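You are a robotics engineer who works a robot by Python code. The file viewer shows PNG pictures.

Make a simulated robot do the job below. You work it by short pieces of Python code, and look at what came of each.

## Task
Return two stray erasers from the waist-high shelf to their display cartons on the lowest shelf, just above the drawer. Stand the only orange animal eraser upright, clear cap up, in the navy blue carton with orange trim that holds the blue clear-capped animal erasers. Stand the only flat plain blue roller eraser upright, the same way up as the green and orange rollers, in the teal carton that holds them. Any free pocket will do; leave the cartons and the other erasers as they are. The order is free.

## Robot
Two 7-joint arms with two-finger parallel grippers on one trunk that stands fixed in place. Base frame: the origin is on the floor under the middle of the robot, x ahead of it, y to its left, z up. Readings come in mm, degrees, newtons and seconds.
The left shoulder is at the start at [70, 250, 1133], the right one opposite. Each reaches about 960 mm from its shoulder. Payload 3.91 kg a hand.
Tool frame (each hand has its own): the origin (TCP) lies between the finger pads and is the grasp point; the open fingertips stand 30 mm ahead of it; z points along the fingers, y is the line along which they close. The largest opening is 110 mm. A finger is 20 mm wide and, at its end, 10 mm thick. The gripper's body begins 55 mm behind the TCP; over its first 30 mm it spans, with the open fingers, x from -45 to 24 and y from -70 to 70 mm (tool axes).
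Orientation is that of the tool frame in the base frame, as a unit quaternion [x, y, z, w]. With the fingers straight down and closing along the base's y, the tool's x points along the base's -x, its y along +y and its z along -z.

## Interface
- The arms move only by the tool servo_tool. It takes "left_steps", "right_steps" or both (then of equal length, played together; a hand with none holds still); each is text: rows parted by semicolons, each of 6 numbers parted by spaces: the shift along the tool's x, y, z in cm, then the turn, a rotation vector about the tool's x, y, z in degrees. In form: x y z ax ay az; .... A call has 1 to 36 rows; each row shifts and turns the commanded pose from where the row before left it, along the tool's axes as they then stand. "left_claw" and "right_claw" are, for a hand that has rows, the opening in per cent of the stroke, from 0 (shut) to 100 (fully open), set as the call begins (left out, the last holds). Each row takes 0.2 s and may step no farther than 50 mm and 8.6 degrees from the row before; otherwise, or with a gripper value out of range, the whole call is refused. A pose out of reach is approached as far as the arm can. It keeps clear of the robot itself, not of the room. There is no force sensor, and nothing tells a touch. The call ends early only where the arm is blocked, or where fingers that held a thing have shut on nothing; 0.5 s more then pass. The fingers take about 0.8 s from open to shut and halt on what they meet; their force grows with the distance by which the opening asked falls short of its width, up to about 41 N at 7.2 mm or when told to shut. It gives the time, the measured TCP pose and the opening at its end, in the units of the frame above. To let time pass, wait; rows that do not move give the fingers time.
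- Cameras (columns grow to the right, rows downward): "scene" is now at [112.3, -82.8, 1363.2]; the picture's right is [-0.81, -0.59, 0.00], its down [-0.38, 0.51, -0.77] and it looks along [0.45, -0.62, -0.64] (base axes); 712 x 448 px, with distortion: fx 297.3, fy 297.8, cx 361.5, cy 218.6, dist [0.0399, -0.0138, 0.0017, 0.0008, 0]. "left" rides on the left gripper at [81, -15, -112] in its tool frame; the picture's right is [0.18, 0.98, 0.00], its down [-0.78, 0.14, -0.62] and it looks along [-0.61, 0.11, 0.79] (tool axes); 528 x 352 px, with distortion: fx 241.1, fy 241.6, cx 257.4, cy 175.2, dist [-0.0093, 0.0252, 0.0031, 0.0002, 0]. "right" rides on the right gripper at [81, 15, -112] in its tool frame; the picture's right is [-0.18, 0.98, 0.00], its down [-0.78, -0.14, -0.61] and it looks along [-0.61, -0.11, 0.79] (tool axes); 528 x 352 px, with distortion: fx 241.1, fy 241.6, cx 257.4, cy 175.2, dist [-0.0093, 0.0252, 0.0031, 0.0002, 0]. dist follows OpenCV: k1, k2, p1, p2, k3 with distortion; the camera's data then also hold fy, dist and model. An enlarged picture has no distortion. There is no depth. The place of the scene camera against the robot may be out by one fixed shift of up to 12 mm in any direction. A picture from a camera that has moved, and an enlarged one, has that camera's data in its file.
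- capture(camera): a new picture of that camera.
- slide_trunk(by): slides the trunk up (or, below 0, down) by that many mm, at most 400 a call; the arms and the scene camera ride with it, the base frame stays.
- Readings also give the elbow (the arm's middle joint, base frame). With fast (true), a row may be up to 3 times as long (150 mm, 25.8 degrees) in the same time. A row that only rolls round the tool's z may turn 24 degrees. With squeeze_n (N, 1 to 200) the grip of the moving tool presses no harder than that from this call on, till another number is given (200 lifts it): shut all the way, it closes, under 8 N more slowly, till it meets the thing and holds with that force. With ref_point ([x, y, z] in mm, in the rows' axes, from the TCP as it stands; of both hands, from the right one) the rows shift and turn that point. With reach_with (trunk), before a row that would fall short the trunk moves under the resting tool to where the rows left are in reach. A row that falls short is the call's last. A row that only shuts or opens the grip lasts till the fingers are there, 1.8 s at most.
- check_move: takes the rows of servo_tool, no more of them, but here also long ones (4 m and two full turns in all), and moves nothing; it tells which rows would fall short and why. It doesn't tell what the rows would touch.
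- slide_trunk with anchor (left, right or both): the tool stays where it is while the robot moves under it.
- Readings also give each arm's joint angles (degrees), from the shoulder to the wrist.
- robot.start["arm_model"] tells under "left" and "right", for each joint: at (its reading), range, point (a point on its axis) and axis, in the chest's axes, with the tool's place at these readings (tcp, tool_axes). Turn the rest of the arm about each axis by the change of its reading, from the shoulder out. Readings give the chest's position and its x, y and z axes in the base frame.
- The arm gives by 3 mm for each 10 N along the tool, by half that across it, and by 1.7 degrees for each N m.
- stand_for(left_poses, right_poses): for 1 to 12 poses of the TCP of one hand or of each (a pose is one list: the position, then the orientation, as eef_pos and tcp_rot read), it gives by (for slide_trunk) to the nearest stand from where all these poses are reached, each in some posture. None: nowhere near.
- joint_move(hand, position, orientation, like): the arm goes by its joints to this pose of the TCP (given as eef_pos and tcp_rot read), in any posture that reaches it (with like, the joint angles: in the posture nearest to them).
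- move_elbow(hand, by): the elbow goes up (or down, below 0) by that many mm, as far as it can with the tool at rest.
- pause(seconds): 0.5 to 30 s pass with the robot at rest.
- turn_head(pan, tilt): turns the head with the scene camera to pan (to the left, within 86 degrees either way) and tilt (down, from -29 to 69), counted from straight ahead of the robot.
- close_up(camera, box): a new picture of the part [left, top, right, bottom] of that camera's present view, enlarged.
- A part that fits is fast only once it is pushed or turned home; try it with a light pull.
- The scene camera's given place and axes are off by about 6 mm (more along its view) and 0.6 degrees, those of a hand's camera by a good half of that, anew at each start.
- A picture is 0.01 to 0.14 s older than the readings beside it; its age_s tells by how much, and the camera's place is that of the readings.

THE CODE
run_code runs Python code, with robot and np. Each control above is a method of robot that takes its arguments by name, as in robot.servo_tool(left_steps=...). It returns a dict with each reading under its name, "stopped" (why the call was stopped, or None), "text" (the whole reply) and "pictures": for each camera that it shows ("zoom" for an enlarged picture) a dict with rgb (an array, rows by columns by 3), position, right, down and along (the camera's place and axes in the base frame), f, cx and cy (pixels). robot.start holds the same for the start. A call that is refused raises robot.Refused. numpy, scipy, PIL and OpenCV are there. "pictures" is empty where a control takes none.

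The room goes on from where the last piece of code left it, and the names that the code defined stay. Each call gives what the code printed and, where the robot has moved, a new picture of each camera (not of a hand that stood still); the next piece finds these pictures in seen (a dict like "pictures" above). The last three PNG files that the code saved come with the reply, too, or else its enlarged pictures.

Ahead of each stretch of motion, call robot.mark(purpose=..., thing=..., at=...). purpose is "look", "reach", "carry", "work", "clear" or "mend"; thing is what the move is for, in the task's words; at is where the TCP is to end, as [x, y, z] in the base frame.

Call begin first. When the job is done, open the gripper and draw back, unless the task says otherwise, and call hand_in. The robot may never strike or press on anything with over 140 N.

Request:
begin()

```text
The code runs in /workdir/runs/start0.
t: 0.0
left_eef_pos: [573.2, -79.5, 1138.3]
left_tcp_rot: [-0.001, 1.0, 0.0, -0.001]
left_opening: 110.0
left_joint angles: [94.4, 1.6, -65.1, 76.8, 88.6, -115.3, 76.0]
left_elbow: [467.4, 242.5, 1171.1]
right_eef_pos: [307.9, -456.0, 1094.0]
right_tcp_rot: [0.0, 1.0, -0.001, 0.0]
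right_opening: 110.0
right_joint angles: [32.5, 127.4, -23.5, 132.8, 122.4, -79.4, 21.7]
right_elbow: [-42.7, -573.7, 1343.2]
trunk travel left (down, up): [-568.0, 372.0]
chest position: [4.2, -2.4, 1133.0]
chest axes: [[1.0, 0.0002, -0.0028], [-0.0002, 1.0, 0.0019], [0.0028, -0.0019, 1.0]]
head pan, tilt: [-54.0, 39.3]
at 0 s; pictures: scene, right, left
```

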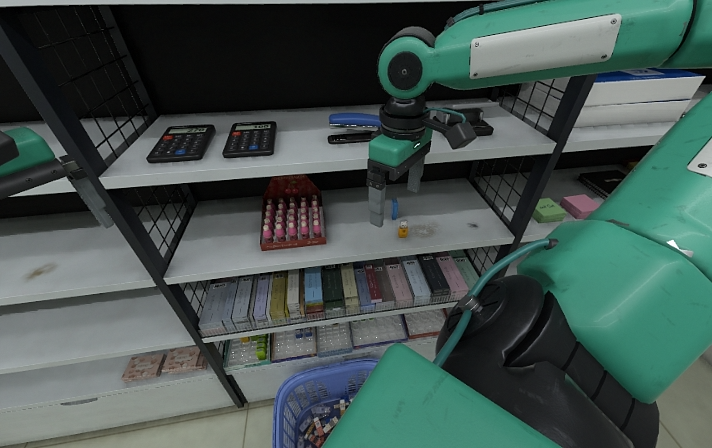

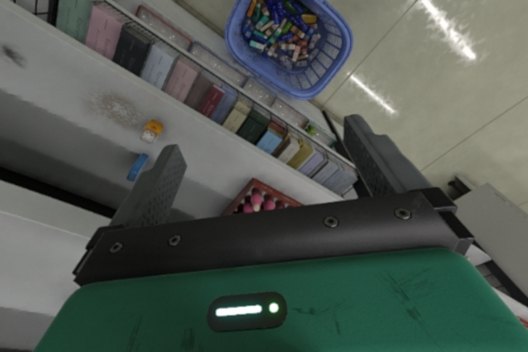

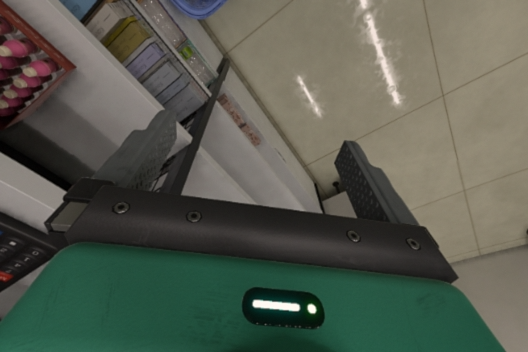

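```python
import json, pprint
s=robot.start
for k,v in s.items():
    if k not in('pictures','text'): print(k, v)
for c,p in s['pictures'].items():
    print(c,{k:v for k,v in p.items() if k!='rgb'})
z1=robot.close_up(camera='scene',box=[350,170,450,250])
z2=robot.close_up(camera='scene',box=[210,290,350,380])
z3=robot.close_up(camera='scene',box=[330,280,470,370])
print({k:v for k,v in z1['pictures']['zoom'].items() if k!='rgb'}, z1['pictures']['zoom']['rgb'].shape)
```

```text
stopped None
t 0.0
left_eef_pos [573.2, -79.5, 1138.3]
left_tcp_rot [-0.001, 1.0, 0.0, -0.001]
left_opening 110.0
left_joint angles [94.4, 1.6, -65.1, 76.8, 88.6, -115.3, 76.0]
left_elbow [467.4, 242.5, 1171.1]
right_eef_pos [307.9, -456.0, 1094.0]
right_tcp_rot [0.0, 1.0, -0.001, 0.0]
right_opening 110.0
right_joint angles [32.5, 127.4, -23.5, 132.8, 122.4, -79.4, 21.7]
right_elbow [-42.7, -573.7, 1343.2]
trunk travel left (down, up) [-568.0, 372.0]
chest position [4.2, -2.4, 1133.0]
chest axes [[1.0, 0.0002, -0.0028], [-0.0002, 1.0, 0.0019], [0.0028, -0.0019, 1.0]]
head pan, tilt [-54.0, 39.3]
arm_model {'left': {'at': [94.45, 1.56, -65.15, 76.83, 88.62, -115.25, 76.0], 'range': [[-66.0, 170.0], [-23.0, 147.0], [-147.0, 147.0], [2.0, 144.0], [-164.0, 164.0], [-115.0, 115.0], [-172.0, 172.0]], 'point': [[66.8, 176.5, 0.2], [66.8, 252.1, 0.1], [186.4, 255.4, 9.7], [465.2, 245.0, 40.6], [510.5, 145.9, 91.2], [565.3, -74.6, 199.3], [565.6, -74.7, 144.3]], 'axis': [[0.0, -1.0, 0.0019], [-0.0804, 0.0019, 0.9968], [-0.9964, -0.0275, -0.0803], [0.0844, -0.4218, -0.9028], [-0.2182, 0.8762, -0.4298], [-0.9699, -0.2433, -0.0037], [-0.0044, 0.0025, 1.0]], 'slides': [False, False, False, False, False, False, False], 'tcp': [566.2, -75.0, 9.3], 'tool_axes': [[-1.0, -0.0015, -0.0044], [-0.0015, 1.0, -0.0025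], [0.0044, -0.0025, -1.0]]}, 'right': {'at': [32.49, 127.4, -23.5, 132.82, 122.45, -79.37, 21.71], 'range': [[-66.0, 170.0], [-23.0, 147.0], [-147.0, 147.0], [2.0, 144.0], [-164.0, 164.0], [-115.0, 115.0], [-172.0, 172.0]], 'point': [[66.8, -172.3, 0.8], [66.8, -247.9, 1.0], [27.5, -343.1, 62.5], [-45.4, -570.1, 210.7], [70.9, -542.2, 199.9], [300.9, -451.1, 154.4], [301.2, -451.3, 99.4]], 'axis': [[0.0, -1.0, 0.0019], [-0.842, -0.001, -0.5395], [-0.3277, -0.7934, 0.5129], [-0.0573, 0.5586, 0.8274], [0.9145, 0.3619, -0.181], [0.3688, -0.9295, 0.0047], [0.005, -0.003, -1.0]], 'slides': [False, False, False, False, False, False, False], 'tcp': [301.9, -451.7, -35.6], 'tool_axes': [[-1.0, 0.0012, -0.005], [0.0012, 1.0, -0.003], [0.005, -0.003, -1.0]]}}
scene {'position': array([ 112.3,  -82.8, 1363.2]), 'right': array([-0.8084, -0.5886,  0.0012]), 'down': array([-0.3751,  0.5136, -0.7717]), 'along': array([ 0.4536, -0.6243, -0.636 ]), 'f': 297.3, 'cx': 361.5, 'cy': 218.6, 'fy': 297.8, 'dist': array([ 0.0399, -0.0138,  0.0017,  0.0008,  0.    ]), 'model': 'radial', 'age_s': 0.047}
right {'position': array([ 226.8, -440.8, 1206.2]), 'right': array([0.1799, 0.9837, 0.0011]), 'down': array([ 0.7754, -0.1425,  0.6151]), 'along': array([ 0.6052, -0.1097, -0.7885]), 'f': 241.1, 'cx': 257.4, 'cy': 175.2, 'fy': 241.6, 'dist': array([-0.0093,  0.0252,  0.0031,  0.0002,  0.    ]), 'model': 'radial', 'age_s': 0.041}
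left {'position': array([ 491.2,  -93.5, 1248.7]), 'right': array([-0.182 ,  0.9833,  0.0014]), 'down': array([0.7764, 0.1428, 0.6138]), 'along': array([ 0.6034,  0.1129, -0.7894]), 'f': 241.1, 'cx': 257.4, 'cy': 175.2, 'fy': 241.6, 'dist': array([-0.0093,  0.0252,  0.0031,  0.0002,  0.    ]), 'model': 'radial', 'age_s': 0.051}
{'position': array([ 112.3,  -82.8, 1363.2]), 'right': array([-0.8084, -0.5886,  0.0012]), 'down': array([-0.3751,  0.5136, -0.7717]), 'along': array([ 0.4536, -0.6243, -0.636 ]), 'f': 1672.3, 'cx': 140.2, 'cy': 272.8, 'age_s': 0.047} (449, 712, 3)
at 0 s; pictures: 002_zoom.png, 003_zoom.png, 004_zoom.png
```

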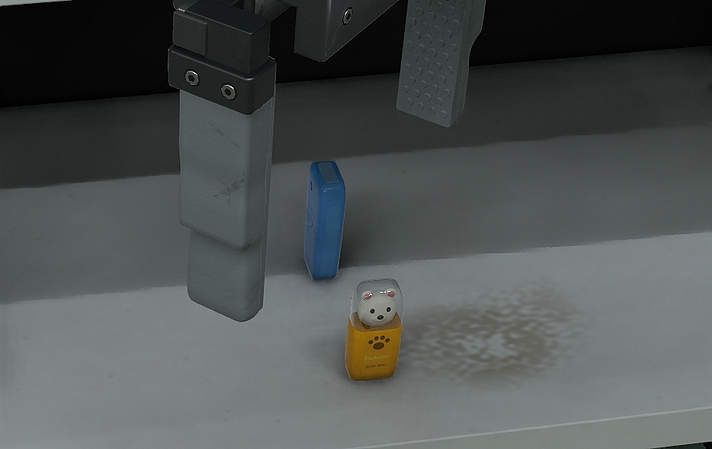

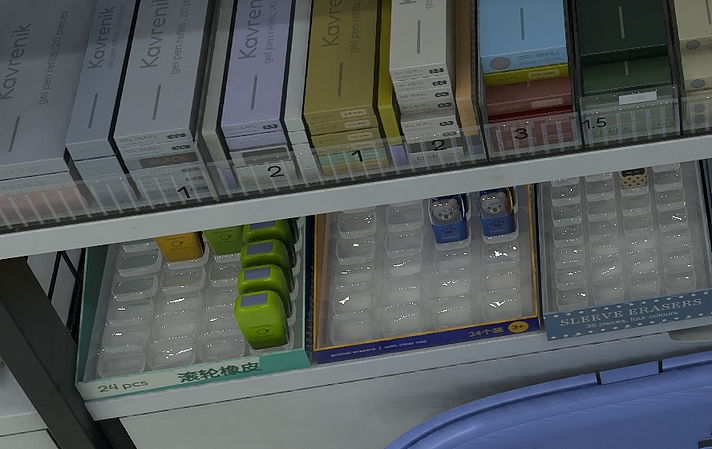

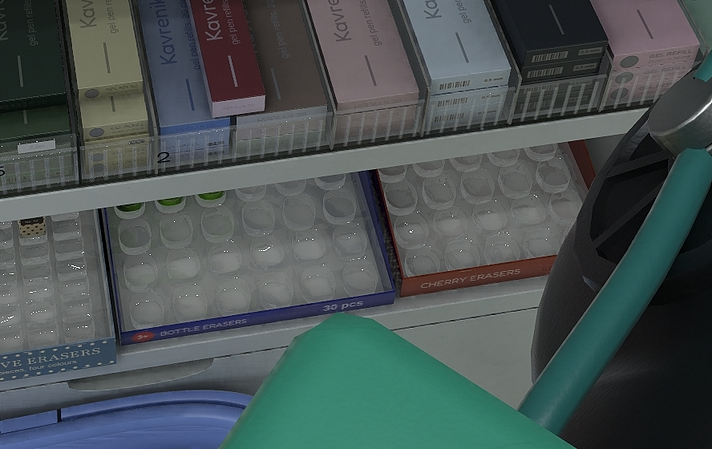

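```python
import cv2
from PIL import Image
from scipy.spatial.transform import Rotation as R, Slerp
def ray(p,u,v):
    fx=p['f']; fy=p.get('fy',fx)
    if 'dist' in p and p['dist'] is not None:
        K=np.array([[fx,0,p['cx']],[0,fy,p['cy']],[0,0,1]])
        x,y=cv2.undistortPoints(np.array([[[u,v]]],float),K,np.array(p['dist']))[0,0]
    else:
        x=(u-p['cx'])/fx; y=(v-p['cy'])/fy
    d=x*np.array(p['right'])+y*np.array(p['down'])+np.array(p['along'])
    return np.array(p['position'],float), d/np.linalg.norm(d)
def proj(p,P):
    P=np.atleast_2d(np.array(P,float))-p['position']
    X=np.c_[P@p['right'],P@p['down'],P@p['along']]
    fx=p['f']; fy=p.get('fy',fx)
    K=np.array([[fx,0,p['cx']],[0,fy,p['cy']],[0,0,1]])
    d=np.array(p['dist']) if 'dist' in p else np.zeros(5)
    return cv2.projectPoints(X,np.zeros(3),np.zeros(3),K,d)[0][:,0]
def tri(*rays):
    A=np.zeros((3,3));b=np.zeros(3)
    for o,d in rays:
        M=np.eye(3)-np.outer(d,d);A+=M;b+=M@o
    P=np.linalg.solve(A,b)
    return P,[round(float(np.linalg.norm(np.cross(P-o,d))),1) for o,d in rays]
def onz(r,z):
    o,d=r;return o+d*(z-o[2])/d[2]
def zoom(cam,box):
    return robot.close_up(camera=cam,box=box)['pictures']['zoom']
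np.set_printoptions(precision=1,suppress=True)
Z1=z1['pictures']['zoom'];Z2=z2['pictures']['zoom'];Z3=z3['pictures']['zoom']
Z4=zoom('right',[105,105,195,195])
Z5=zoom('right',[230,70,350,160])
Z6=zoom('left',[130,0,250,100])
```

```text
at 0 s; pictures: 005_zoom.png, 006_zoom.png, 007_zoom.png
```

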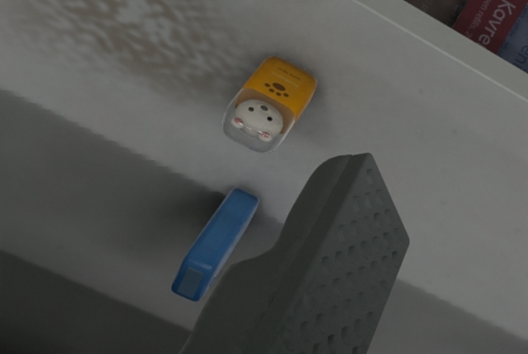

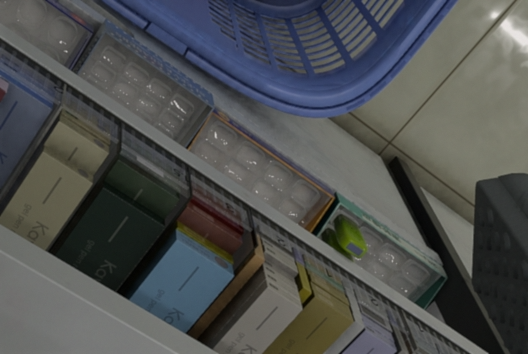

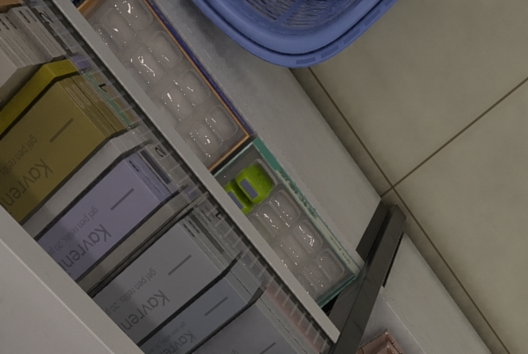

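```python
S0=s['pictures']['scene'];R0=s['pictures']['right'];L0=s['pictures']['left']
print('or top',tri(ray(Z1,378,286),ray(Z4,250,135)))
print('or bot front',tri(ray(Z1,372,380),ray(Z4,293,66)))
print('bl top',tri(ray(Z1,326,171),ray(Z4,190,281)))
print('bl bot front',tri(ray(Z1,324,280),ray(Z4,248,191)))
print('green top',tri(ray(Z2,254,299),ray(Z5,354,250),ray(Z6,249,190)))
print('navy FL top',tri(ray(Z2,314,350),ray(Z5,334,196),ray(Z6,250,138)))
print('navy FR top',tri(ray(Z2,538,317),ray(Z5,214,113)))
print('teal FL top',tri(ray(Z2,78,385),ray(Z5,445,277),ray(Z6,358,271)))
Image.fromarray(S0['rgb']).resize((1424,896),Image.LANCZOS).save('s.png')
Image.fromarray(R0['rgb']).resize((1056,704),Image.LANCZOS).save('r.png')
Image.fromarray(L0['rgb']).resize((1056,704),Image.LANCZOS).save('l.png')
```

```text
or top (array([ 398.7, -675.1,  824.1]), [4.0, 4.0])
or bot front (array([ 395.2, -674.6,  761. ]), [3.6, 3.6])
bl top (array([ 467. , -737.3,  831. ]), [4.4, 4.4])
bl bot front (array([ 458.2, -728.8,  763.7]), [4.7, 4.7])
green top (array([ 714.5, -300.5,  337.3]), [7.6, 9.3, 3.7])
navy FL top (array([ 678.1, -311. ,  286.4]), [6.6, 7.7, 3.3])
navy FR top (array([ 576.1, -425.3,  265.1]), [7.5, 7.5])
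teal FL top (array([ 785.9, -196.1,  298.4]), [7.2, 11.8, 5.9])
at 0 s; pictures: s.png, r.png, l.png
```

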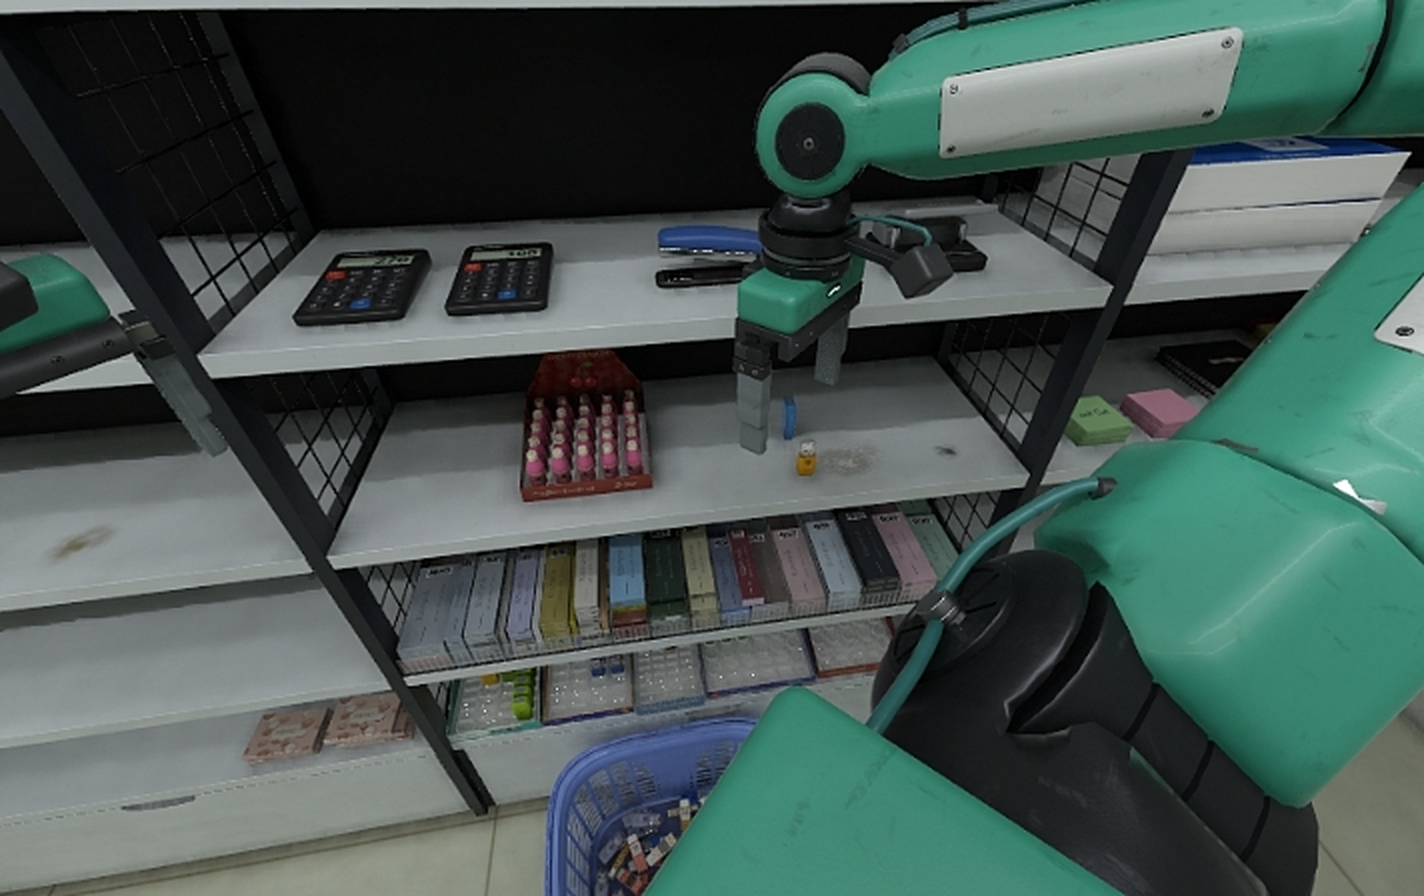

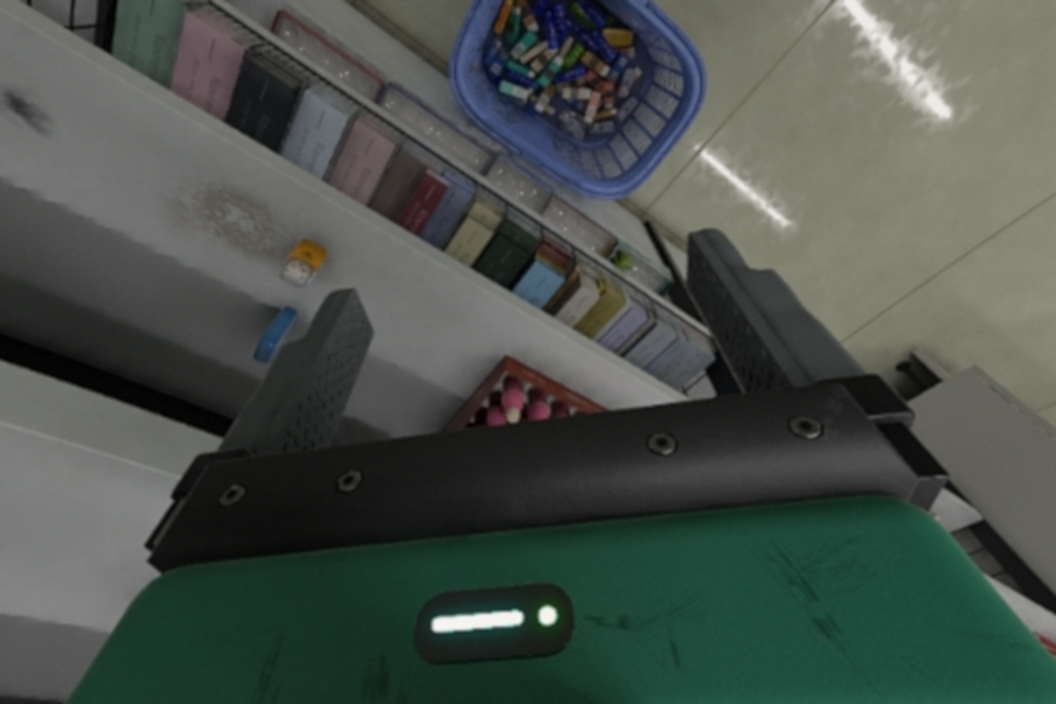

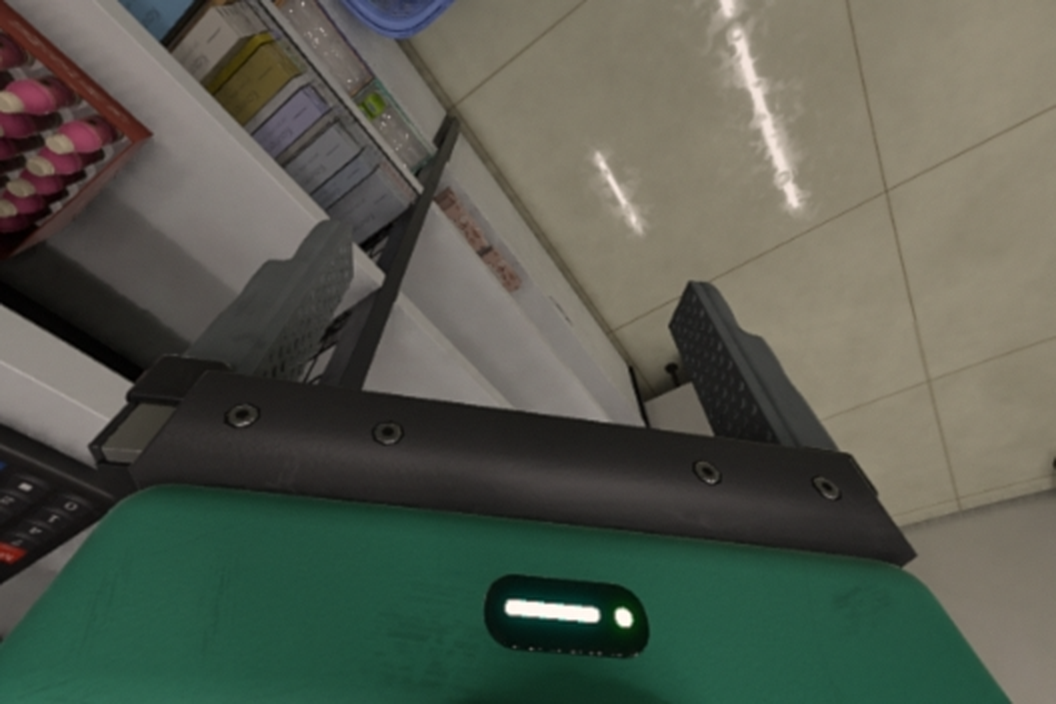

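```python
def r2(p,u,v): return ray(p,(u-0.5)/2,(v-0.5)/2)
A=onz(r2(S0,327,556),762);B=onz(r2(S0,1028,473),762)
print(A,B,np.linalg.norm(A-B), np.degrees(np.arctan2(*(A-B)[[1,0]])))
A2=onz(r2(R0,20,0),762);B2=onz(r2(R0,690,398),762)
print(A2,B2,np.degrees(np.arctan2(*(B2-A2)[[1,0]])))
A3=onz(r2(L0,118,0),762);B3=onz(r2(L0,385,273),762)
print(A3,B3,np.degrees(np.arctan2(*(B3-A3)[[1,0]])))
print('back',onz(r2(S0,397,402),762),onz(r2(S0,935,358),762))
print('corner',tri(r2(S0,327,556),r2(L0,385,273)))
print('gel corner',tri(r2(S0,405,678),r2(L0,422,189)))
print('post foot',tri(r2(S0,485,812),r2(L0,455,118),r2(R0,648,222)))
print('cherry FL',tri(r2(S0,521,490),r2(L0,142,138)))
print('cherry FR',tri(r2(S0,652,478),r2(R0,505,362)))
a=zoom('scene',[60,140,240,300])
b=zoom('scene',[170,280,330,420])
c=zoom('scene',[250,340,420,448])
```

```text
[ 808.7 -187.8  762. ] [ 131.9 -871.6  762. ] 962.0677800541438 45.298325830883165
[ 183.3 -798.2  762. ] [ 681.5 -298.8  762. ] 45.07130324247899
[ 568.1 -404.   762. ] [ 779.7 -190.1  762. ] 45.31737894590331
back [1044.9 -423.7  762. ] [  358.  -1099.6   762. ]
corner (array([ 749. , -179.3,  813.7]), [0.5, 0.5])
gel corner (array([ 767.3, -183.4,  519.6]), [2.3, 2.3])
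post foot (array([ 785.1, -183.2,   -7.3]), [8.3, 5.6, 10.8])
cherry FL (array([ 654.4, -380.3,  815.6]), [1.7, 1.7])
cherry FR (array([ 548.4, -510.8,  798. ]), [3.7, 3.7])
at 0 s; pictures: 008_zoom.png, 009_zoom.png, 010_zoom.png
```

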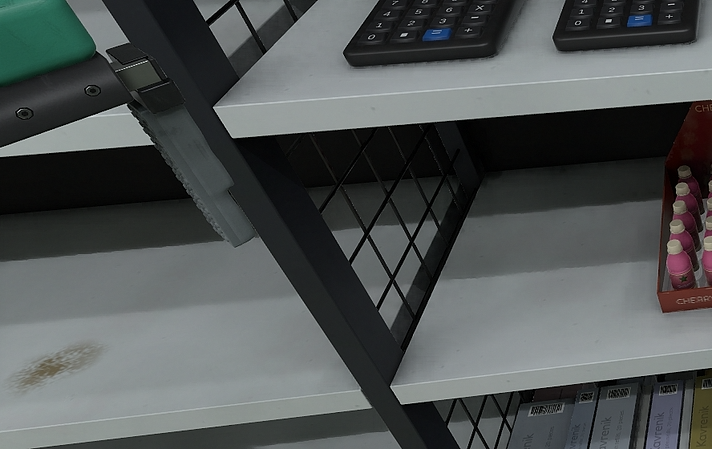

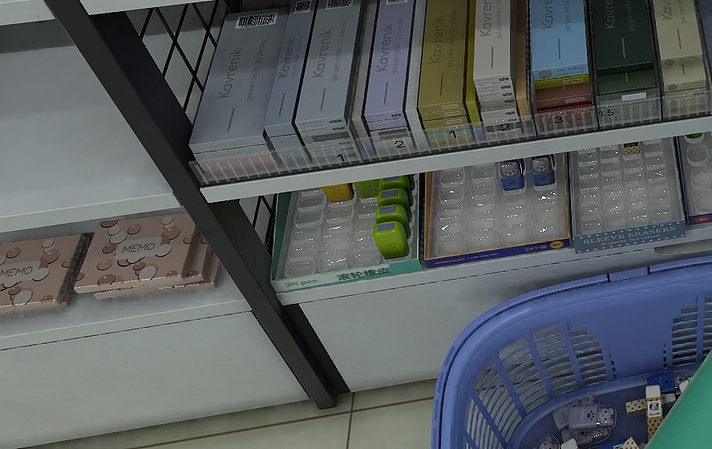

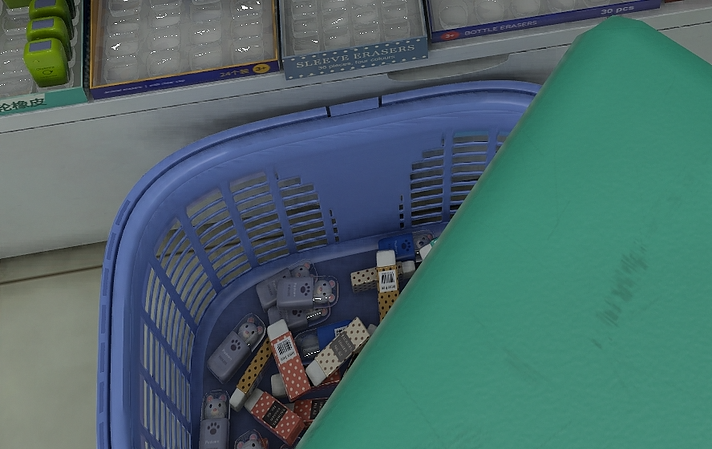

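```python
Za=zoom('scene',[375,192,423,242])
Zb=zoom('scene',[222,325,282,372])
Zc=zoom('scene',[266,320,326,367])
```

```text
at 0 s; pictures: 011_zoom.png, 012_zoom.png, 013_zoom.png
```

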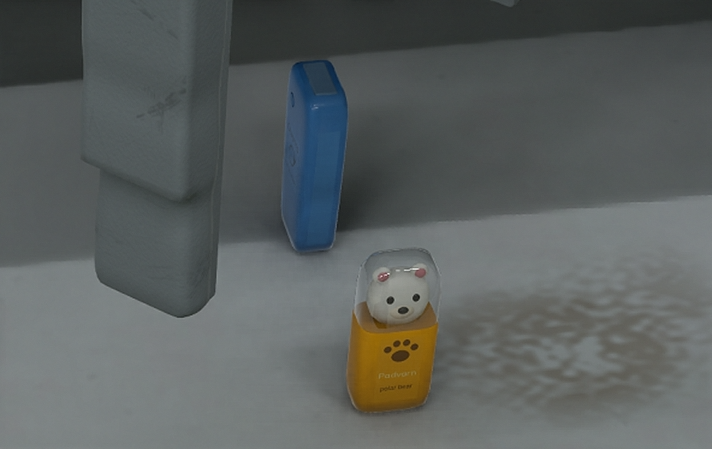

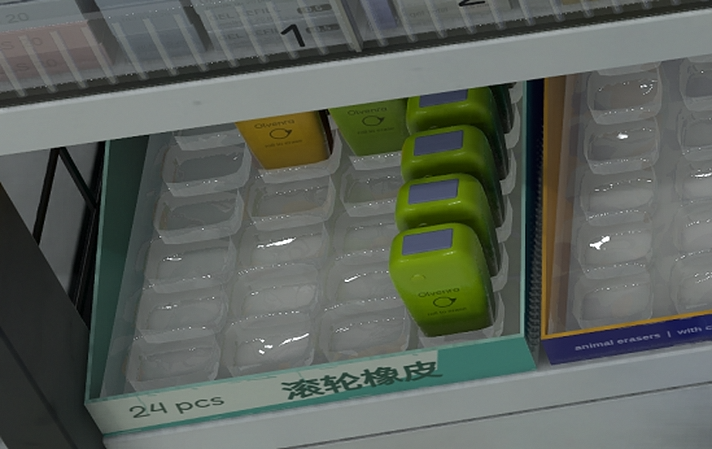

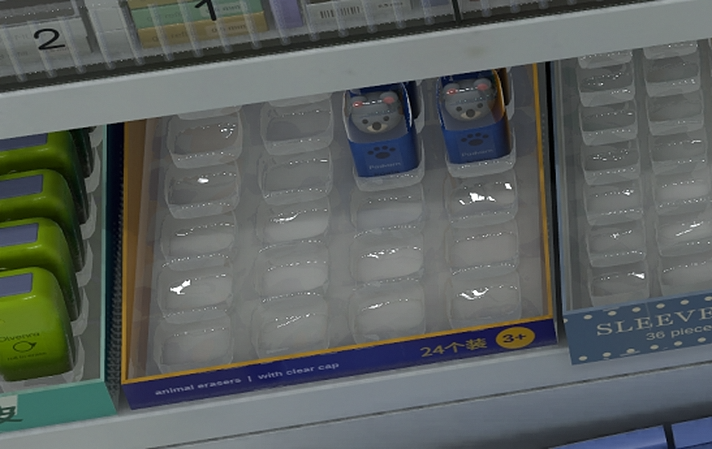

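```python
Zd=zoom('scene',[355,20,495,240])
Ze=zoom('scene',[480,90,620,260])
Zf=zoom('right',[0,140,130,260])
```

```text
at 0 s; pictures: 014_zoom.png, 015_zoom.png, 016_zoom.png
```

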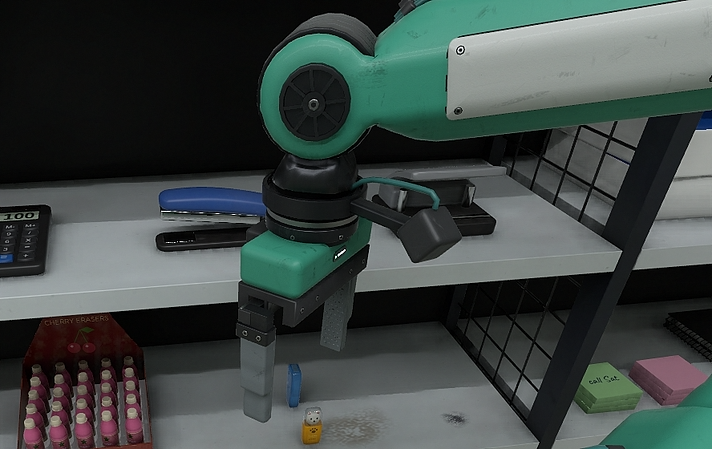

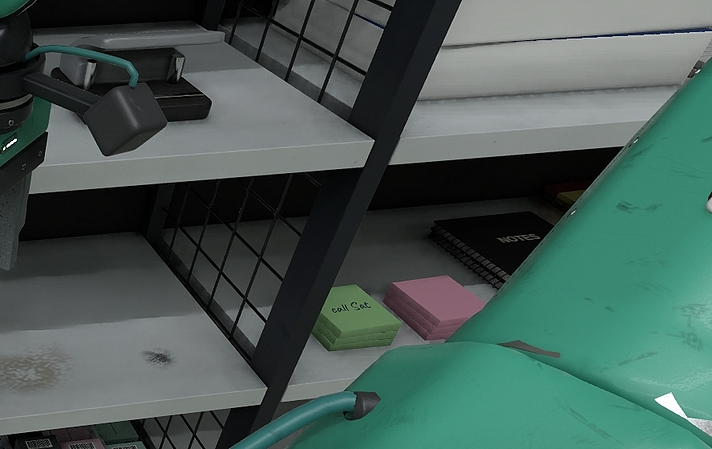

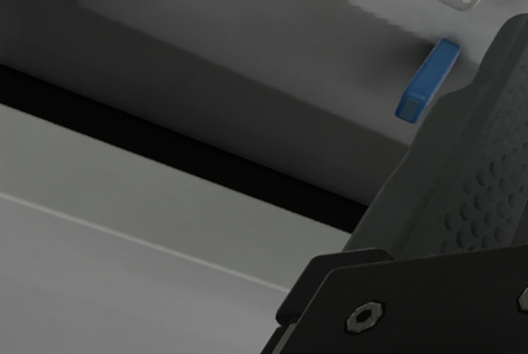

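```python
th=np.radians(45.2)
av=np.array([np.cos(th),np.sin(th),0]); nv=np.array([np.sin(th),-np.cos(th),0]); zv=np.array([0,0,1.])
M=np.c_[nv,av,zv]   # shelf frame (n,a,z), right handed
def sh(P): return np.array(P)@M
def ba(Q): return np.array(Q,float)@M.T
def nz_line(rs):
    A=[];b=[]
    for o,d in rs:
        o=sh(o);d=sh(d); m=np.array([d[2],-d[0]]);m/=np.linalg.norm(m);A.append(m);b.append(m@o[[0,2]])
    x=np.linalg.lstsq(np.array(A),np.array(b),rcond=None)[0];return x,np.array(A)@x-b
print('upper top',nz_line([ray(Zd,100,289),ray(Zd,500,260),ray(Zf,0,192),ray(Zf,240,274)]))
print('upper bot',nz_line([ray(Zd,100,313),ray(Zd,500,281),ray(Zf,0,104),ray(Zf,340,231)]))
print('waist',nz_line([r2(S0,327,556),r2(S0,1028,473),r2(R0,20,0),r2(R0,690,398),r2(L0,118,0),r2(L0,385,273)]))
def onn(r,n):
    o,d=r; return o+d*(n-o@nv)/(d@nv)
for n in (668,678):
  print(n,[ (k,sh(onn(r,n))) for k,r in dict(ut=ray(Zd,100,289),ub=ray(Zd,100,313),wt=r2(S0,327,556),wt2=r2(S0,1028,473),gt=ray(Z2,0,233),gb=ray(Z2,0,258),lt=ray(Z2,85,402),lb=ray(Z2,92,421)).items()])
# hand parts
def pose(r,h='right'): return np.array(r[h+'_eef_pos'],float),R.from_quat(r[h+'_tcp_rot']).as_matrix()
p0,R0m=pose(s)
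for nm,t in dict(wrist=[0,0,-190],cam=[81,15,-112],tipA=[10,55,30],tipA2=[-10,55,30],tipB=[10,-55,30],tipB2=[-10,-55,30]).items():
    P=p0+R0m@t; print(nm,proj(Zd,P),proj(Z1,P),'mm/px',(P-Zd['position'])@Zd['along']/Zd['f'])
for z in (775,785,795):
    print(z,'or',sh(onz(ray(Za,390,414),z)),sh(onz(ray(Z4,293,66),z)),'bl',sh(onz(ray(Za,314,252),z)),sh(onz(ray(Z4,248,191),z)))
print('basket',sh(tri(ray(c,353,106),ray(Z5,165,37))[0]) )
```

```text
upper top (array([906.4, 949. ]), array([ 1. , -1. , -0.4,  0.5]))
upper bot (array([810. , 968.9]), array([ 0.2, -0.2, -0.3,  0.3]))
waist (array([671.4, 798.7]), array([ 0.1,  1.2,  2.6,  3.9, -3.6, -4.1]))
668 [('ut', array([ 668. ,   55.3, 1078.3])), ('ub', array([ 668. ,   58.6, 1052.4])), ('wt', array([668. , 408.7, 802.3])), ('wt2', array([ 668. , -487.4,  804. ])), ('gt', array([668. , 391.1, 529.2])), ('gb', array([668. , 399.2, 502.8])), ('lt', array([668. , 402.5, 312.1])), ('lb', array([668. , 405.6, 284. ]))]
678 [('ut', array([ 678. ,   56. , 1072.9])), ('ub', array([ 678. ,   59.3, 1046.5])), ('wt', array([678. , 416. , 791.8])), ('wt2', array([ 678. , -497. ,  793.4])), ('gt', array([678. , 398.1, 513.5])), ('gb', array([678. , 406.4, 486.5])), ('lt', array([678. , 409.7, 292.3])), ('lb', array([678. , 412.8, 263.7]))]
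wrist [[327.   68.3]] [[ 415.5 -643.4]] mm/px 0.6055155966731673
cam [[418.7 232.2]] [[ 665.2 -197.1]] mm/px 0.6114076178368374
tipA [[273.8 402.1]] [[270.7 265.4]] mm/px 0.7706221599178499
tipA2 [[252.3 392.6]] [[212.2 239.5]] mm/px 0.785394998217801
tipB [[341.1 338.2]] [[454.   91.4]] mm/px 0.8822211548601347
tipB2 [[321.2 330.9]] [[399.8  71.6]] mm/px 0.8969939931600859
775 or [ 736.6 -197.   775. ] [ 749.4 -196.1  775. ] bl [ 819.5 -192.6  775. ] [ 833.6 -190.3  775. ]
785 or [ 726.5 -193.3  785. ] [ 743.  -195.1  785. ] bl [ 808. -189.  785.] [ 825.2 -189.4  785. ]
795 or [ 716.3 -189.6  795. ] [ 736.5 -194.1  795. ] bl [ 796.4 -185.4  795. ] [ 816.8 -188.5  795. ]
basket [699.8  40.9 168.9]
at 0 s; pictures: none, as the robot has not moved
```

```python
from scipy.optimize import least_squares
AM=s['arm_model']['right']
q0=np.array(AM['at']);rng=np.array(AM['range']);pts=np.array(AM['point']);axs=np.array(AM['axis']);axs/=np.linalg.norm(axs,axis=1)[:,None]
CA=np.array(s['chest axes']).T
def fk(q,cz):
    C=np.array([4.2,-2.4,cz]);Rm=np.eye(3);t=np.zeros(3);J=[]
    for i in range(7):
        J.append(C+CA@(Rm@pts[i]+t))
        Ri=R.from_rotvec(axs[i]*np.radians(q[i]-q0[i])).as_matrix()
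        t=t+Rm@(pts[i]-Ri@pts[i]);Rm=Rm@Ri
    return C+CA@(Rm@np.array(AM['tcp'])+t),CA@Rm@np.array(AM['tool_axes']).T,np.array(J)
print(fk(q0,1133))
def toolR(yaw,pitch):
    # camera below; yaw from n toward a; pitch below horizontal
    h=np.cos(np.radians(yaw))*nv+np.sin(np.radians(yaw))*av;p=np.radians(pitch)
    z=h*np.cos(p)-zv*np.sin(p);x=-(h*np.sin(p)+zv*np.cos(p));return np.c_[x,np.cross(z,x),z]
def ik(P,Rm,cz,qi,ez=None,w=0.02):
    def f(q):
        p,r,J=fk(q,cz)
        e=[p-P,np.degrees(R.from_matrix(Rm.T@r).as_rotvec())*3,(q-qi)*w]
        if ez is not None:e.append([(J[3][2]-ez)*0.1])
        return np.concatenate(e)
    o=least_squares(f,np.clip(qi,rng[:,0]+1,rng[:,1]-1),bounds=(rng[:,0],rng[:,1]))
    return o.x,np.linalg.norm(o.fun[:6])
poses=dict(org=(ba([735,-193,850]),toolR(-10,35)),opl=(ba([700,180,335]),toolR(0,35)),blu=(ba([825,-195,858]),toolR(85,35)),bpl=(ba([700,350,340]),toolR(0,35)))
for cz in (950,880,820):
  print('cz',cz)
  for k,(P,Rm) in poses.items():
    for ez in ((1050,950,850,750) if P[2]>600 else (800,700,600)):
        q,e=ik(P,Rm,cz,q0,ez,0.005);J=fk(q,cz)[2]
        print(k,q,round(e,1),'elb',sh(J[3]),'wr',sh(J[5]))
```

```text
(array([ 306.1, -454. , 1095.7]), array([[-1.,  0.,  0.],
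       [ 0.,  1., -0.],
       [-0., -0., -1.]]), array([[  71. , -174.7, 1133.3],
       [  71.1, -250.3, 1133.3],
       [  31.9, -345.6, 1194.8],
       [ -40.5, -572.9, 1342.7],
       [  75.8, -545. , 1331.7],
       [ 305.6, -453.7, 1285.7],
       [ 305.8, -453.8, 1230.7]]))
cz 950
org [ 54.2 115.8 -63.7 130.9  39.3 -67.5  92.5] 0.0 elb [ 398.9 -475.1 1050. ] wr [ 581.7 -166.   958.9]
org [ 90.3 112.1 -88.6 130.9  37.4 -77.5  79.4] 0.0 elb [ 399.9 -488.7  950.1] wr [ 581.7 -166.   958.9]
org [ 127.4  115.2 -114.5  130.9   33.2  -86.8   66.2] 0.0 elb [ 404.1 -472.4  850.1] wr [ 581.7 -166.   958.9]
org [ 156.   124.4 -130.2  130.9   26.3  -95.8   50.6] 0.0 elb [ 412.1 -420.7  750.1] wr [ 581.7 -166.   958.9]
opl [  66.7   18.7 -147.    64.7   28.   -62.4  154.1] 0.2 elb [554.1  32.  783.7] wr [544.4 179.9 444.2]
opl [ 45.2  31.2 -97.9  64.7   0.4 -68.7 127.5] 0.0 elb [536.7 -87.8 699.9] wr [544.3 180.  443.9]
opl [ 18.7  22.5 -42.2  64.7 -29.6 -61.7  98.6] 0.0 elb [ 420.9 -132.5  600.1] wr [544.3 180.  443.9]
blu [ 38.1 107.5 -55.5  77.5 164.  -64.7 -87.3] 0.2 elb [ 459.6 -440.9 1039.6] wr [ 811.4 -349.9  967.2]
blu [ 90.7 102.6 -88.   77.5 140.9 -71.7 -73. ] 0.0 elb [ 456.7 -455.5  950.1] wr [ 811.4 -350.   967. ]
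blu [ 151.4  107.9 -125.4   77.5  118.2  -85.   -61.9] 0.0 elb [ 469.1 -430.3  850.2] wr [ 811.4 -350.   967. ]
blu [ 170.   113.5 -131.5   77.8  107.3  -93.2  -58.2] 1.0 elb [ 480.7 -400.6  804.3] wr [ 810.1 -350.3  966.3]
bpl [  58.8   -2.  -147.    25.7   51.3  -51.1  130.5] 1.8 elb [445.5 124.4 728.9] wr [544.4 348.4 450.8]
bpl [  52.3    2.  -110.6   23.7   20.3  -55.4  121.7] 0.0 elb [444.9  96.2 699.9] wr [544.3 350.  448.9]
bpl [ 36.3  -6.7 -10.1  24.9 -66.2 -47.8  98.4] 1.1 elb [369.4  84.8 642.2] wr [544.  348.7 449.5]
cz 880
org [ 41.  124.2 -46.  129.5  52.  -63.2  90.4] 0.0 elb [ 374.1 -459.  1050. ] wr [ 581.7 -166.   958.9]
org [ 66.3 114.5 -59.3 129.5  49.5 -76.1  79.2] 0.0 elb [ 393.5 -484.9  950. ] wr [ 581.7 -166.   958.9]
org [105.4 109.9 -87.1 129.5  44.7 -88.1  68. ] 0.0 elb [ 416.2 -479.1  850.1] wr [ 581.7 -166.   958.9]
org [ 149.3  113.8 -118.8  129.5   37.   -99.7   54.7] 0.0 elb [ 442.8 -438.7  750.2] wr [ 581.7 -166.   958.9]
opl [  76.2   23.4 -147.    78.7   28.4  -67.6  152.8] 0.3 elb [584.6  18.4 775.3] wr [544.5 179.9 444.3]
opl [  58.6   36.  -112.1   78.7   10.4  -74.8  131.6] 0.0 elb [581.8 -85.3 699.9] wr [544.3 180.  443.9]
opl [ 31.8  35.9 -67.4  78.7 -10.6 -74.7 107.4] 0.0 elb [ 511.5 -154.4  600. ] wr [544.3 180.  443.9]
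blu [ 32.5 111.  -45.   76.1 164.  -69.  -81.9] 0.9 elb [ 452.3 -437.   997.7] wr [ 811.1 -349.4  968. ]
blu [ 50.4 105.9 -51.9  76.  151.9 -72.1 -74.2] 0.0 elb [ 454.9 -449.2  950. ] wr [ 811.4 -350.   967. ]
blu [119.3 100.9 -97.8  76.  128.4 -83.  -60.9] 0.0 elb [ 472.2 -442.6  850.3] wr [ 811.4 -350.   967. ]
blu [ 170.   106.8 -129.6   76.2  111.4  -94.9  -54. ] 0.5 elb [ 496.3 -405.9  778.8] wr [ 810.7 -350.2  966.6]
bpl [  72.4    3.6 -147.    49.2   49.   -58.8  137.1] 0.9 elb [503.8 127.3 743.7] wr [544.5 349.4 449.9]
bpl [  64.4   11.  -120.7   48.9   28.9  -66.3  126.8] 0.0 elb [518.8  78.6 699.9] wr [544.3 350.  448.9]
bpl [ 43.6  12.5 -67.5  48.9 -10.5 -69.9 103.4] 0.0 elb [472.1  19.5 600. ] wr [544.3 350.  448.9]
cz 820
org [ 33.7 133.2 -36.7 126.5  63.5 -57.4  87.1] 0.0 elb [ 343.  -434.3 1050. ] wr [ 581.7 -166.   958.9]
org [ 51.3 120.  -40.9 126.5  59.9 -73.4  77.7] 0.0 elb [ 377.7 -475.1  950. ] wr [ 581.7 -166.   958.9]
org [ 80.5 109.4 -58.1 126.5  54.2 -87.7  68.3] 0.0 elb [ 416.3 -479.1  850.1] wr [ 581.7 -166.   958.9]
org [ 136.8  106.1 -102.1  126.5   45.7 -101.6   56.7] 0.0 elb [ 458.8 -446.4  750.3] wr [ 581.7 -166.   958.9]
opl [  83.9   26.9 -147.    88.4   29.6  -70.8  150.7] 0.4 elb [601.3   3.  765. ] wr [544.5 179.9 444.5]
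opl [  70.1   38.2 -121.5   88.3   17.2  -77.9  134.1] 0.0 elb [605.8 -80.8 699.8] wr [544.3 180.  443.9]
opl [ 44.   42.3 -81.6  88.3  -0.1 -81.1 112.1] 0.0 elb [ 560.  -155.7  599.9] wr [544.3 180.  443.9]
blu [ 28.  113.4 -36.1  73.3 164.  -73.5 -77.4] 1.6 elb [ 449.5 -430.2  958.8] wr [ 810.8 -349.   968.6]
blu [ 30.1 112.2 -36.3  73.1 162.3 -74.  -76.3] 0.0 elb [ 450.8 -433.2  949.9] wr [ 811.4 -350.   967. ]
blu [ 70.6 100.2 -52.5  73.1 137.1 -82.7 -61.2] 0.0 elb [ 472.3 -442.6  850.1] wr [ 811.4 -350.   967. ]
blu [ 170.   100.4 -128.3   73.2  115.2  -96.3  -51.3] 0.2 elb [ 507.7 -407.   762. ] wr [ 811.1 -350.1  966.8]
bpl [  81.3    6.5 -147.    61.4   50.   -62.5  138.4] 0.8 elb [528.6 124.1 743.5] wr [544.5 349.5 449.9]
bpl [  73.9   14.1 -126.8   61.2   35.2  -70.3  129.3] 0.0 elb [549.   77.4 699.8] wr [544.3 350.  448.9]
bpl [ 54.7  19.6 -86.4  61.2   6.8 -77.8 109.3] 0.0 elb [530.7  11.9 600. ] wr [544.3 350.  448.9]
at 0 s; pictures: none, as the robot has not moved
```

```python
robot.mark(purpose='reach',thing='orange animal eraser',at=[308,-456,869])
r=robot.slide_trunk(by=-225)
print(r['text'])
```

```text
t: 3.3
left_eef_pos: [572.7, -79.4, 913.1]
left_tcp_rot: [-0.001, 1.0, 0.0, -0.001]
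left_opening: 110.0
left_joint angles: [94.6, 1.5, -65.1, 76.6, 88.7, -115.4, 75.9]
left_elbow: [468.6, 241.1, 945.5]
right_eef_pos: [308.0, -455.1, 868.5]
right_tcp_rot: [0.0, 1.0, 0.0, -0.001]
right_opening: 110.0
right_joint angles: [32.3, 127.5, -23.2, 132.7, 122.6, -79.4, 21.7]
right_elbow: [-37.6, -571.4, 1117.5]
trunk travel left (down, up): [-343.0, 597.0]
chest position: [2.6, -1.0, 906.1]
chest axes: [[1.0, 0.0, -0.0028], [0.0, 1.0, 0.0018], [0.0028, -0.0018, 1.0]]
head pan, tilt: [-54.0, 39.3]
at 3 s; pictures: scene, right, left
```

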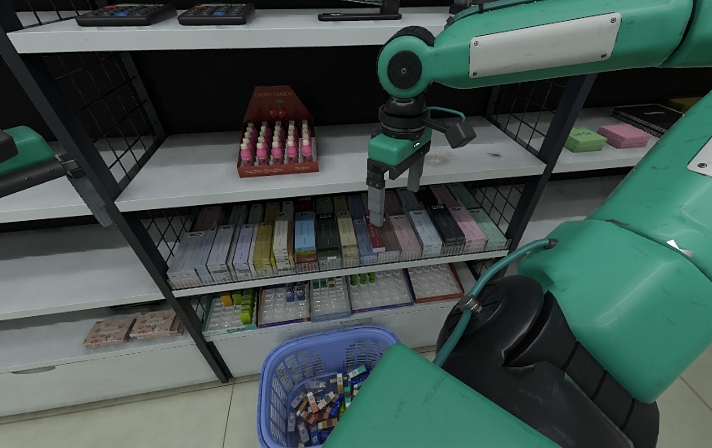

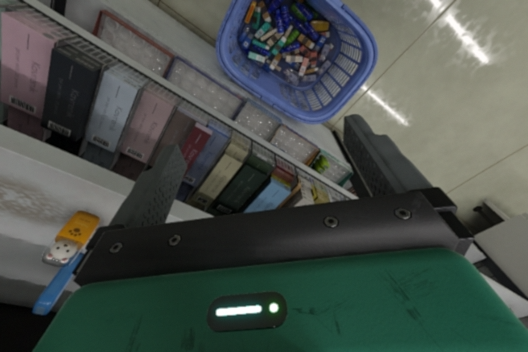

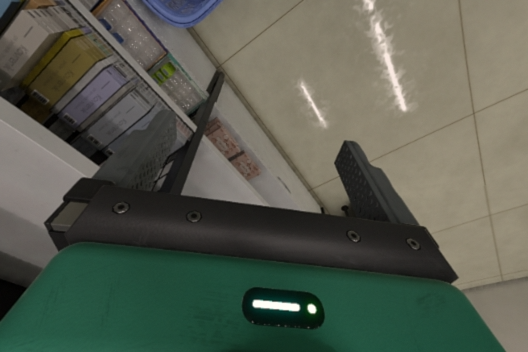

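```python
S1,R1,L1=seen['scene'],seen['right'],seen['left']
Y1=zoom('right',[10,205,130,320])
Y2=zoom('scene',[198,285,262,340])
Y3=zoom('scene',[252,280,316,332])
```

```text
at 3 s; pictures: 019_zoom.png, 020_zoom.png, 021_zoom.png
```

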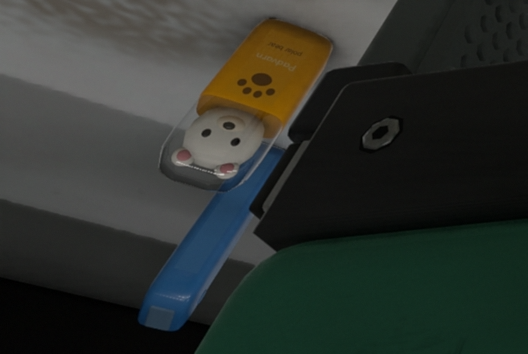

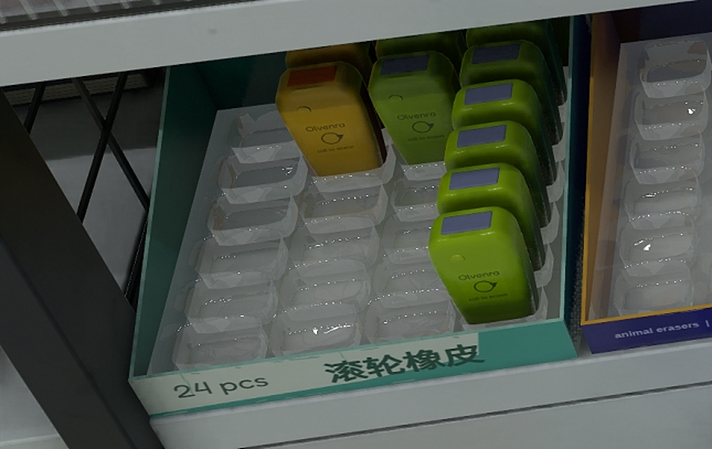

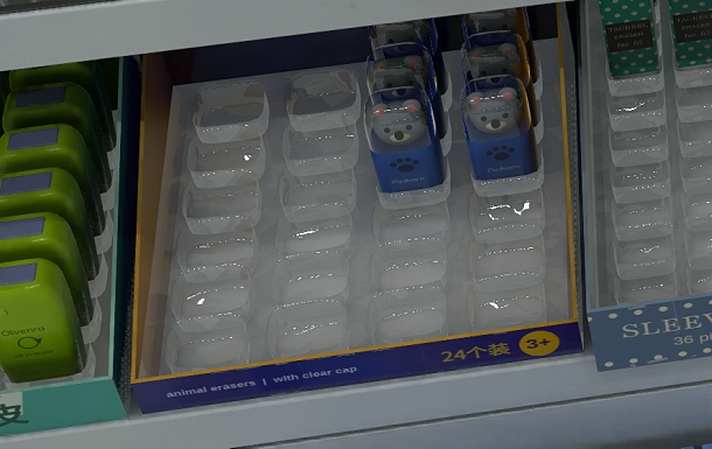

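```python
Y4=zoom('right',[265,120,360,190])
Y5=zoom('left',[105,0,215,115])
Y6=zoom('scene',[0,20,200,230])
```

```text
at 3 s; pictures: 022_zoom.png, 023_zoom.png, 024_zoom.png
```

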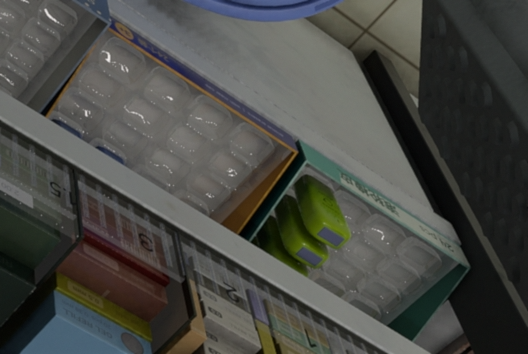

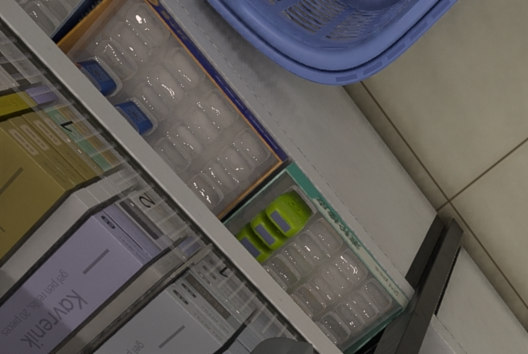

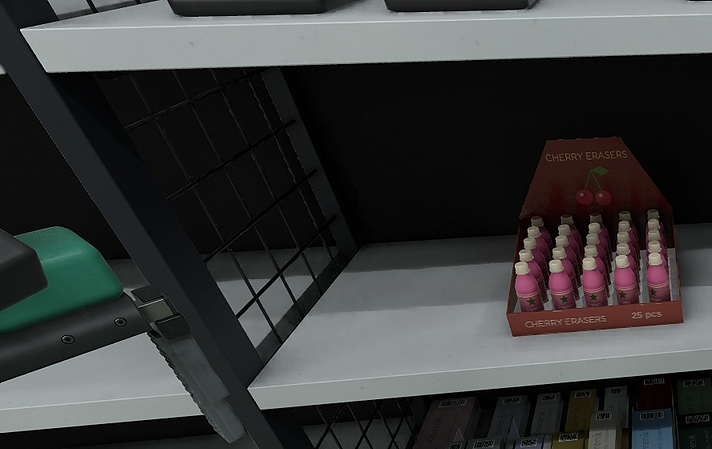

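```python
OBS=[]  # (name, cam, station, pic, u, v)
def add(name,*l):
    for cam,st,p,u,v in l: OBS.append((name,cam,st,p,u,v))
add('gtop',('scene',0,Zb,428,241),('right',0,Z5,354,250),('left',0,Z6,249,190),('scene',1,Y2,467,223),('right',1,Y4,331,237),('left',1,Y5,280,222))
add('nFL',('scene',0,Zc,123,381),('right',0,Z5,334,196),('left',0,Z6,250,138),('scene',1,Y3,132,381),('right',1,Y4,297,152),('left',1,Y5,283,160))
add('nFR',('scene',0,Zc,554,317),('right',0,Z5,214,113),('scene',1,Y3,577,321),('right',1,Y4,108,28))
add('tFL',('scene',0,Zb,85,402),('right',0,Z5,445,277),('scene',1,Y2,129,379),('right',1,Y4,469,266))
add('tFR',('scene',0,Zb,526,337),('scene',1,Y2,565,319),('right',1,Y4,301,155),('left',1,Y5,287,166))
add('onose',('scene',0,Za,403,311),('right',0,Z4,263,108),('right',1,Y1,229,126))
add('opaw',('scene',0,Za,400,356),('right',0,Z4,278,87),('right',1,Y1,261,79))
add('btop',('scene',0,Za,318,78),('right',0,Z4,190,281),('right',1,Y1,159,319))
add('wL',('scene',0,a,391,386),('scene',1,Y6,248,388))
add('uLt',('scene',0,a,213,107),('scene',1,Y6,20,29))
add('uLb',('scene',0,a,234,139),('scene',1,Y6,47,73))
CAL={k:np.zeros(6) for k in('scene','right','left')}
def cor(p,cam,e=None,extra=None):
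    e=CAL[cam] if e is None else e
    if extra is not None: e=e+extra
    B=np.c_[p['right'],p['down'],p['along']]
    B2=B@R.from_rotvec(np.radians(e[3:])).as_matrix()
    q=dict(p);q['position']=p['position']+B@e[:3];q['right'],q['down'],q['along']=B2.T;return q
KNOWN={}
def bundle(verbose=True):
    names=sorted({o[0] for o in OBS});cams=list(CAL);sts=sorted({(o[1],o[2]) for o in OBS})
    P0=[KNOWN[n][0] if n in KNOWN else tri(*[ray(o[3],o[4],o[5]) for o in OBS if o[0]==n])[0] for n in names]
    sg=dict(scene=[7,7,8,.4,.4,.4],right=[2,2,2.5,.22,.22,.22],left=[2,2,2.5,.22,.22,.22])
    def un(x): return x[:18].reshape(3,6),x[18:18+6*len(sts)].reshape(-1,6),x[18+6*len(sts):].reshape(-1,3)
    def f(x):
        E,X,P=un(x);res=[]
        for n,cam,st,p,u,v in OBS:
            q=cor(p,cam,E[cams.index(cam)],X[sts.index((cam,st))]);d=P[names.index(n)]-q['position'];w=d@q['along']
            res.append([(q['f']*(d@q['right'])/w+q['cx']-u)/1.5,(q['f']*(d@q['down'])/w+q['cy']-v)/1.5])
        res=[np.ravel(res)]+[E[i]/sg[c] for i,c in enumerate(cams)]+[(X/[.4,.4,.4,.07,.07,.07]).ravel()]+[(P[names.index(n)]-k[0])/k[1] for n,k in KNOWN.items() if n in names]
        return np.concatenate(res)
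    o=least_squares(f,np.r_[np.zeros(18+6*len(sts)),np.ravel(P0)],loss='soft_l1',f_scale=2)
    E,X,P=un(o.x)
    for i,c_ in enumerate(cams):CAL[c_]=E[i]
    global STX; STX=dict(zip(sts,X))
    if verbose:
        for c_ in cams:print(c_,np.round(CAL[c_],2).tolist())
        rr=np.linalg.norm(o.fun[:2*len(OBS)].reshape(-1,2),axis=1)*1.5
        for n,p in zip(names,P):print(n,sh(p),rr[[i for i,o_ in enumerate(OBS) if o_[0]==n]])
    return dict(zip(names,P))
PT=bundle()
F1=zoom('right',[120,130,220,230]);F2=zoom('right',[325,100,425,200]);F3=zoom('scene',[360,150,430,235])
p1,R1m=pose(r)
for t in ([10,55,30],[-10,55,30],[10,-55,30],[-10,-55,30]):
    P=p1+R1m@t;print(t,proj(F1,P),proj(F2,P),proj(cor(F3,'scene'),P))
```

```text
scene [1.39, -5.63, 2.42, 0.32, -0.12, 0.08]
right [0.02, -1.58, -0.93, 0.14, 0.13, 0.11]
left [-0.15, 1.24, 1.05, -0.11, -0.05, -0.16]
btop [ 823.  -188.5  859.4] [1.  1.3 0.3]
gtop [717.8 287.7 349.1] [0.2 1.6 0.2 1.3 1.  1.8]
nFL [699.  253.9 303.4] [0.8 1.3 1.5 0.2 0.2 1. ]
nFR [696.8  96.1 306.2] [1.7 2.6 1.3 1.9]
onose [ 732.6 -193.6  836.1] [0.5 1.  1.1]
opaw [ 730.9 -193.7  819.2] [0.3 0.2 0.4]
tFL [699.6 415.8 306.3] [0.4 0.6 0.5 1. ]
tFR [699.9 259.7 304.1] [1.2 2.6 3.4 1.7]
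uLb [ 686.7  415.  1051.6] [0.5 0.4]
uLt [ 688.2  416.  1076.1] [0.2 0.2]
wL [687.7 415.8 796.1] [0. 0.]
[10, 55, 30] [[866.7 -54.4]] [[141.1  51.7]] [[298.2 381.5]]
[-10, 55, 30] [[863.7  43.6]] [[138.2 149.6]] [[242.9 356.8]]
[10, -55, 30] [[273.2  44.6]] [[-451.8  150.6]] [[472.  214.9]]
[-10, -55, 30] [[311.8 128.9]] [[-413.2  234.9]] [[420.8 196.2]]
at 3 s; pictures: 025_zoom.png, 026_zoom.png, 027_zoom.png
```

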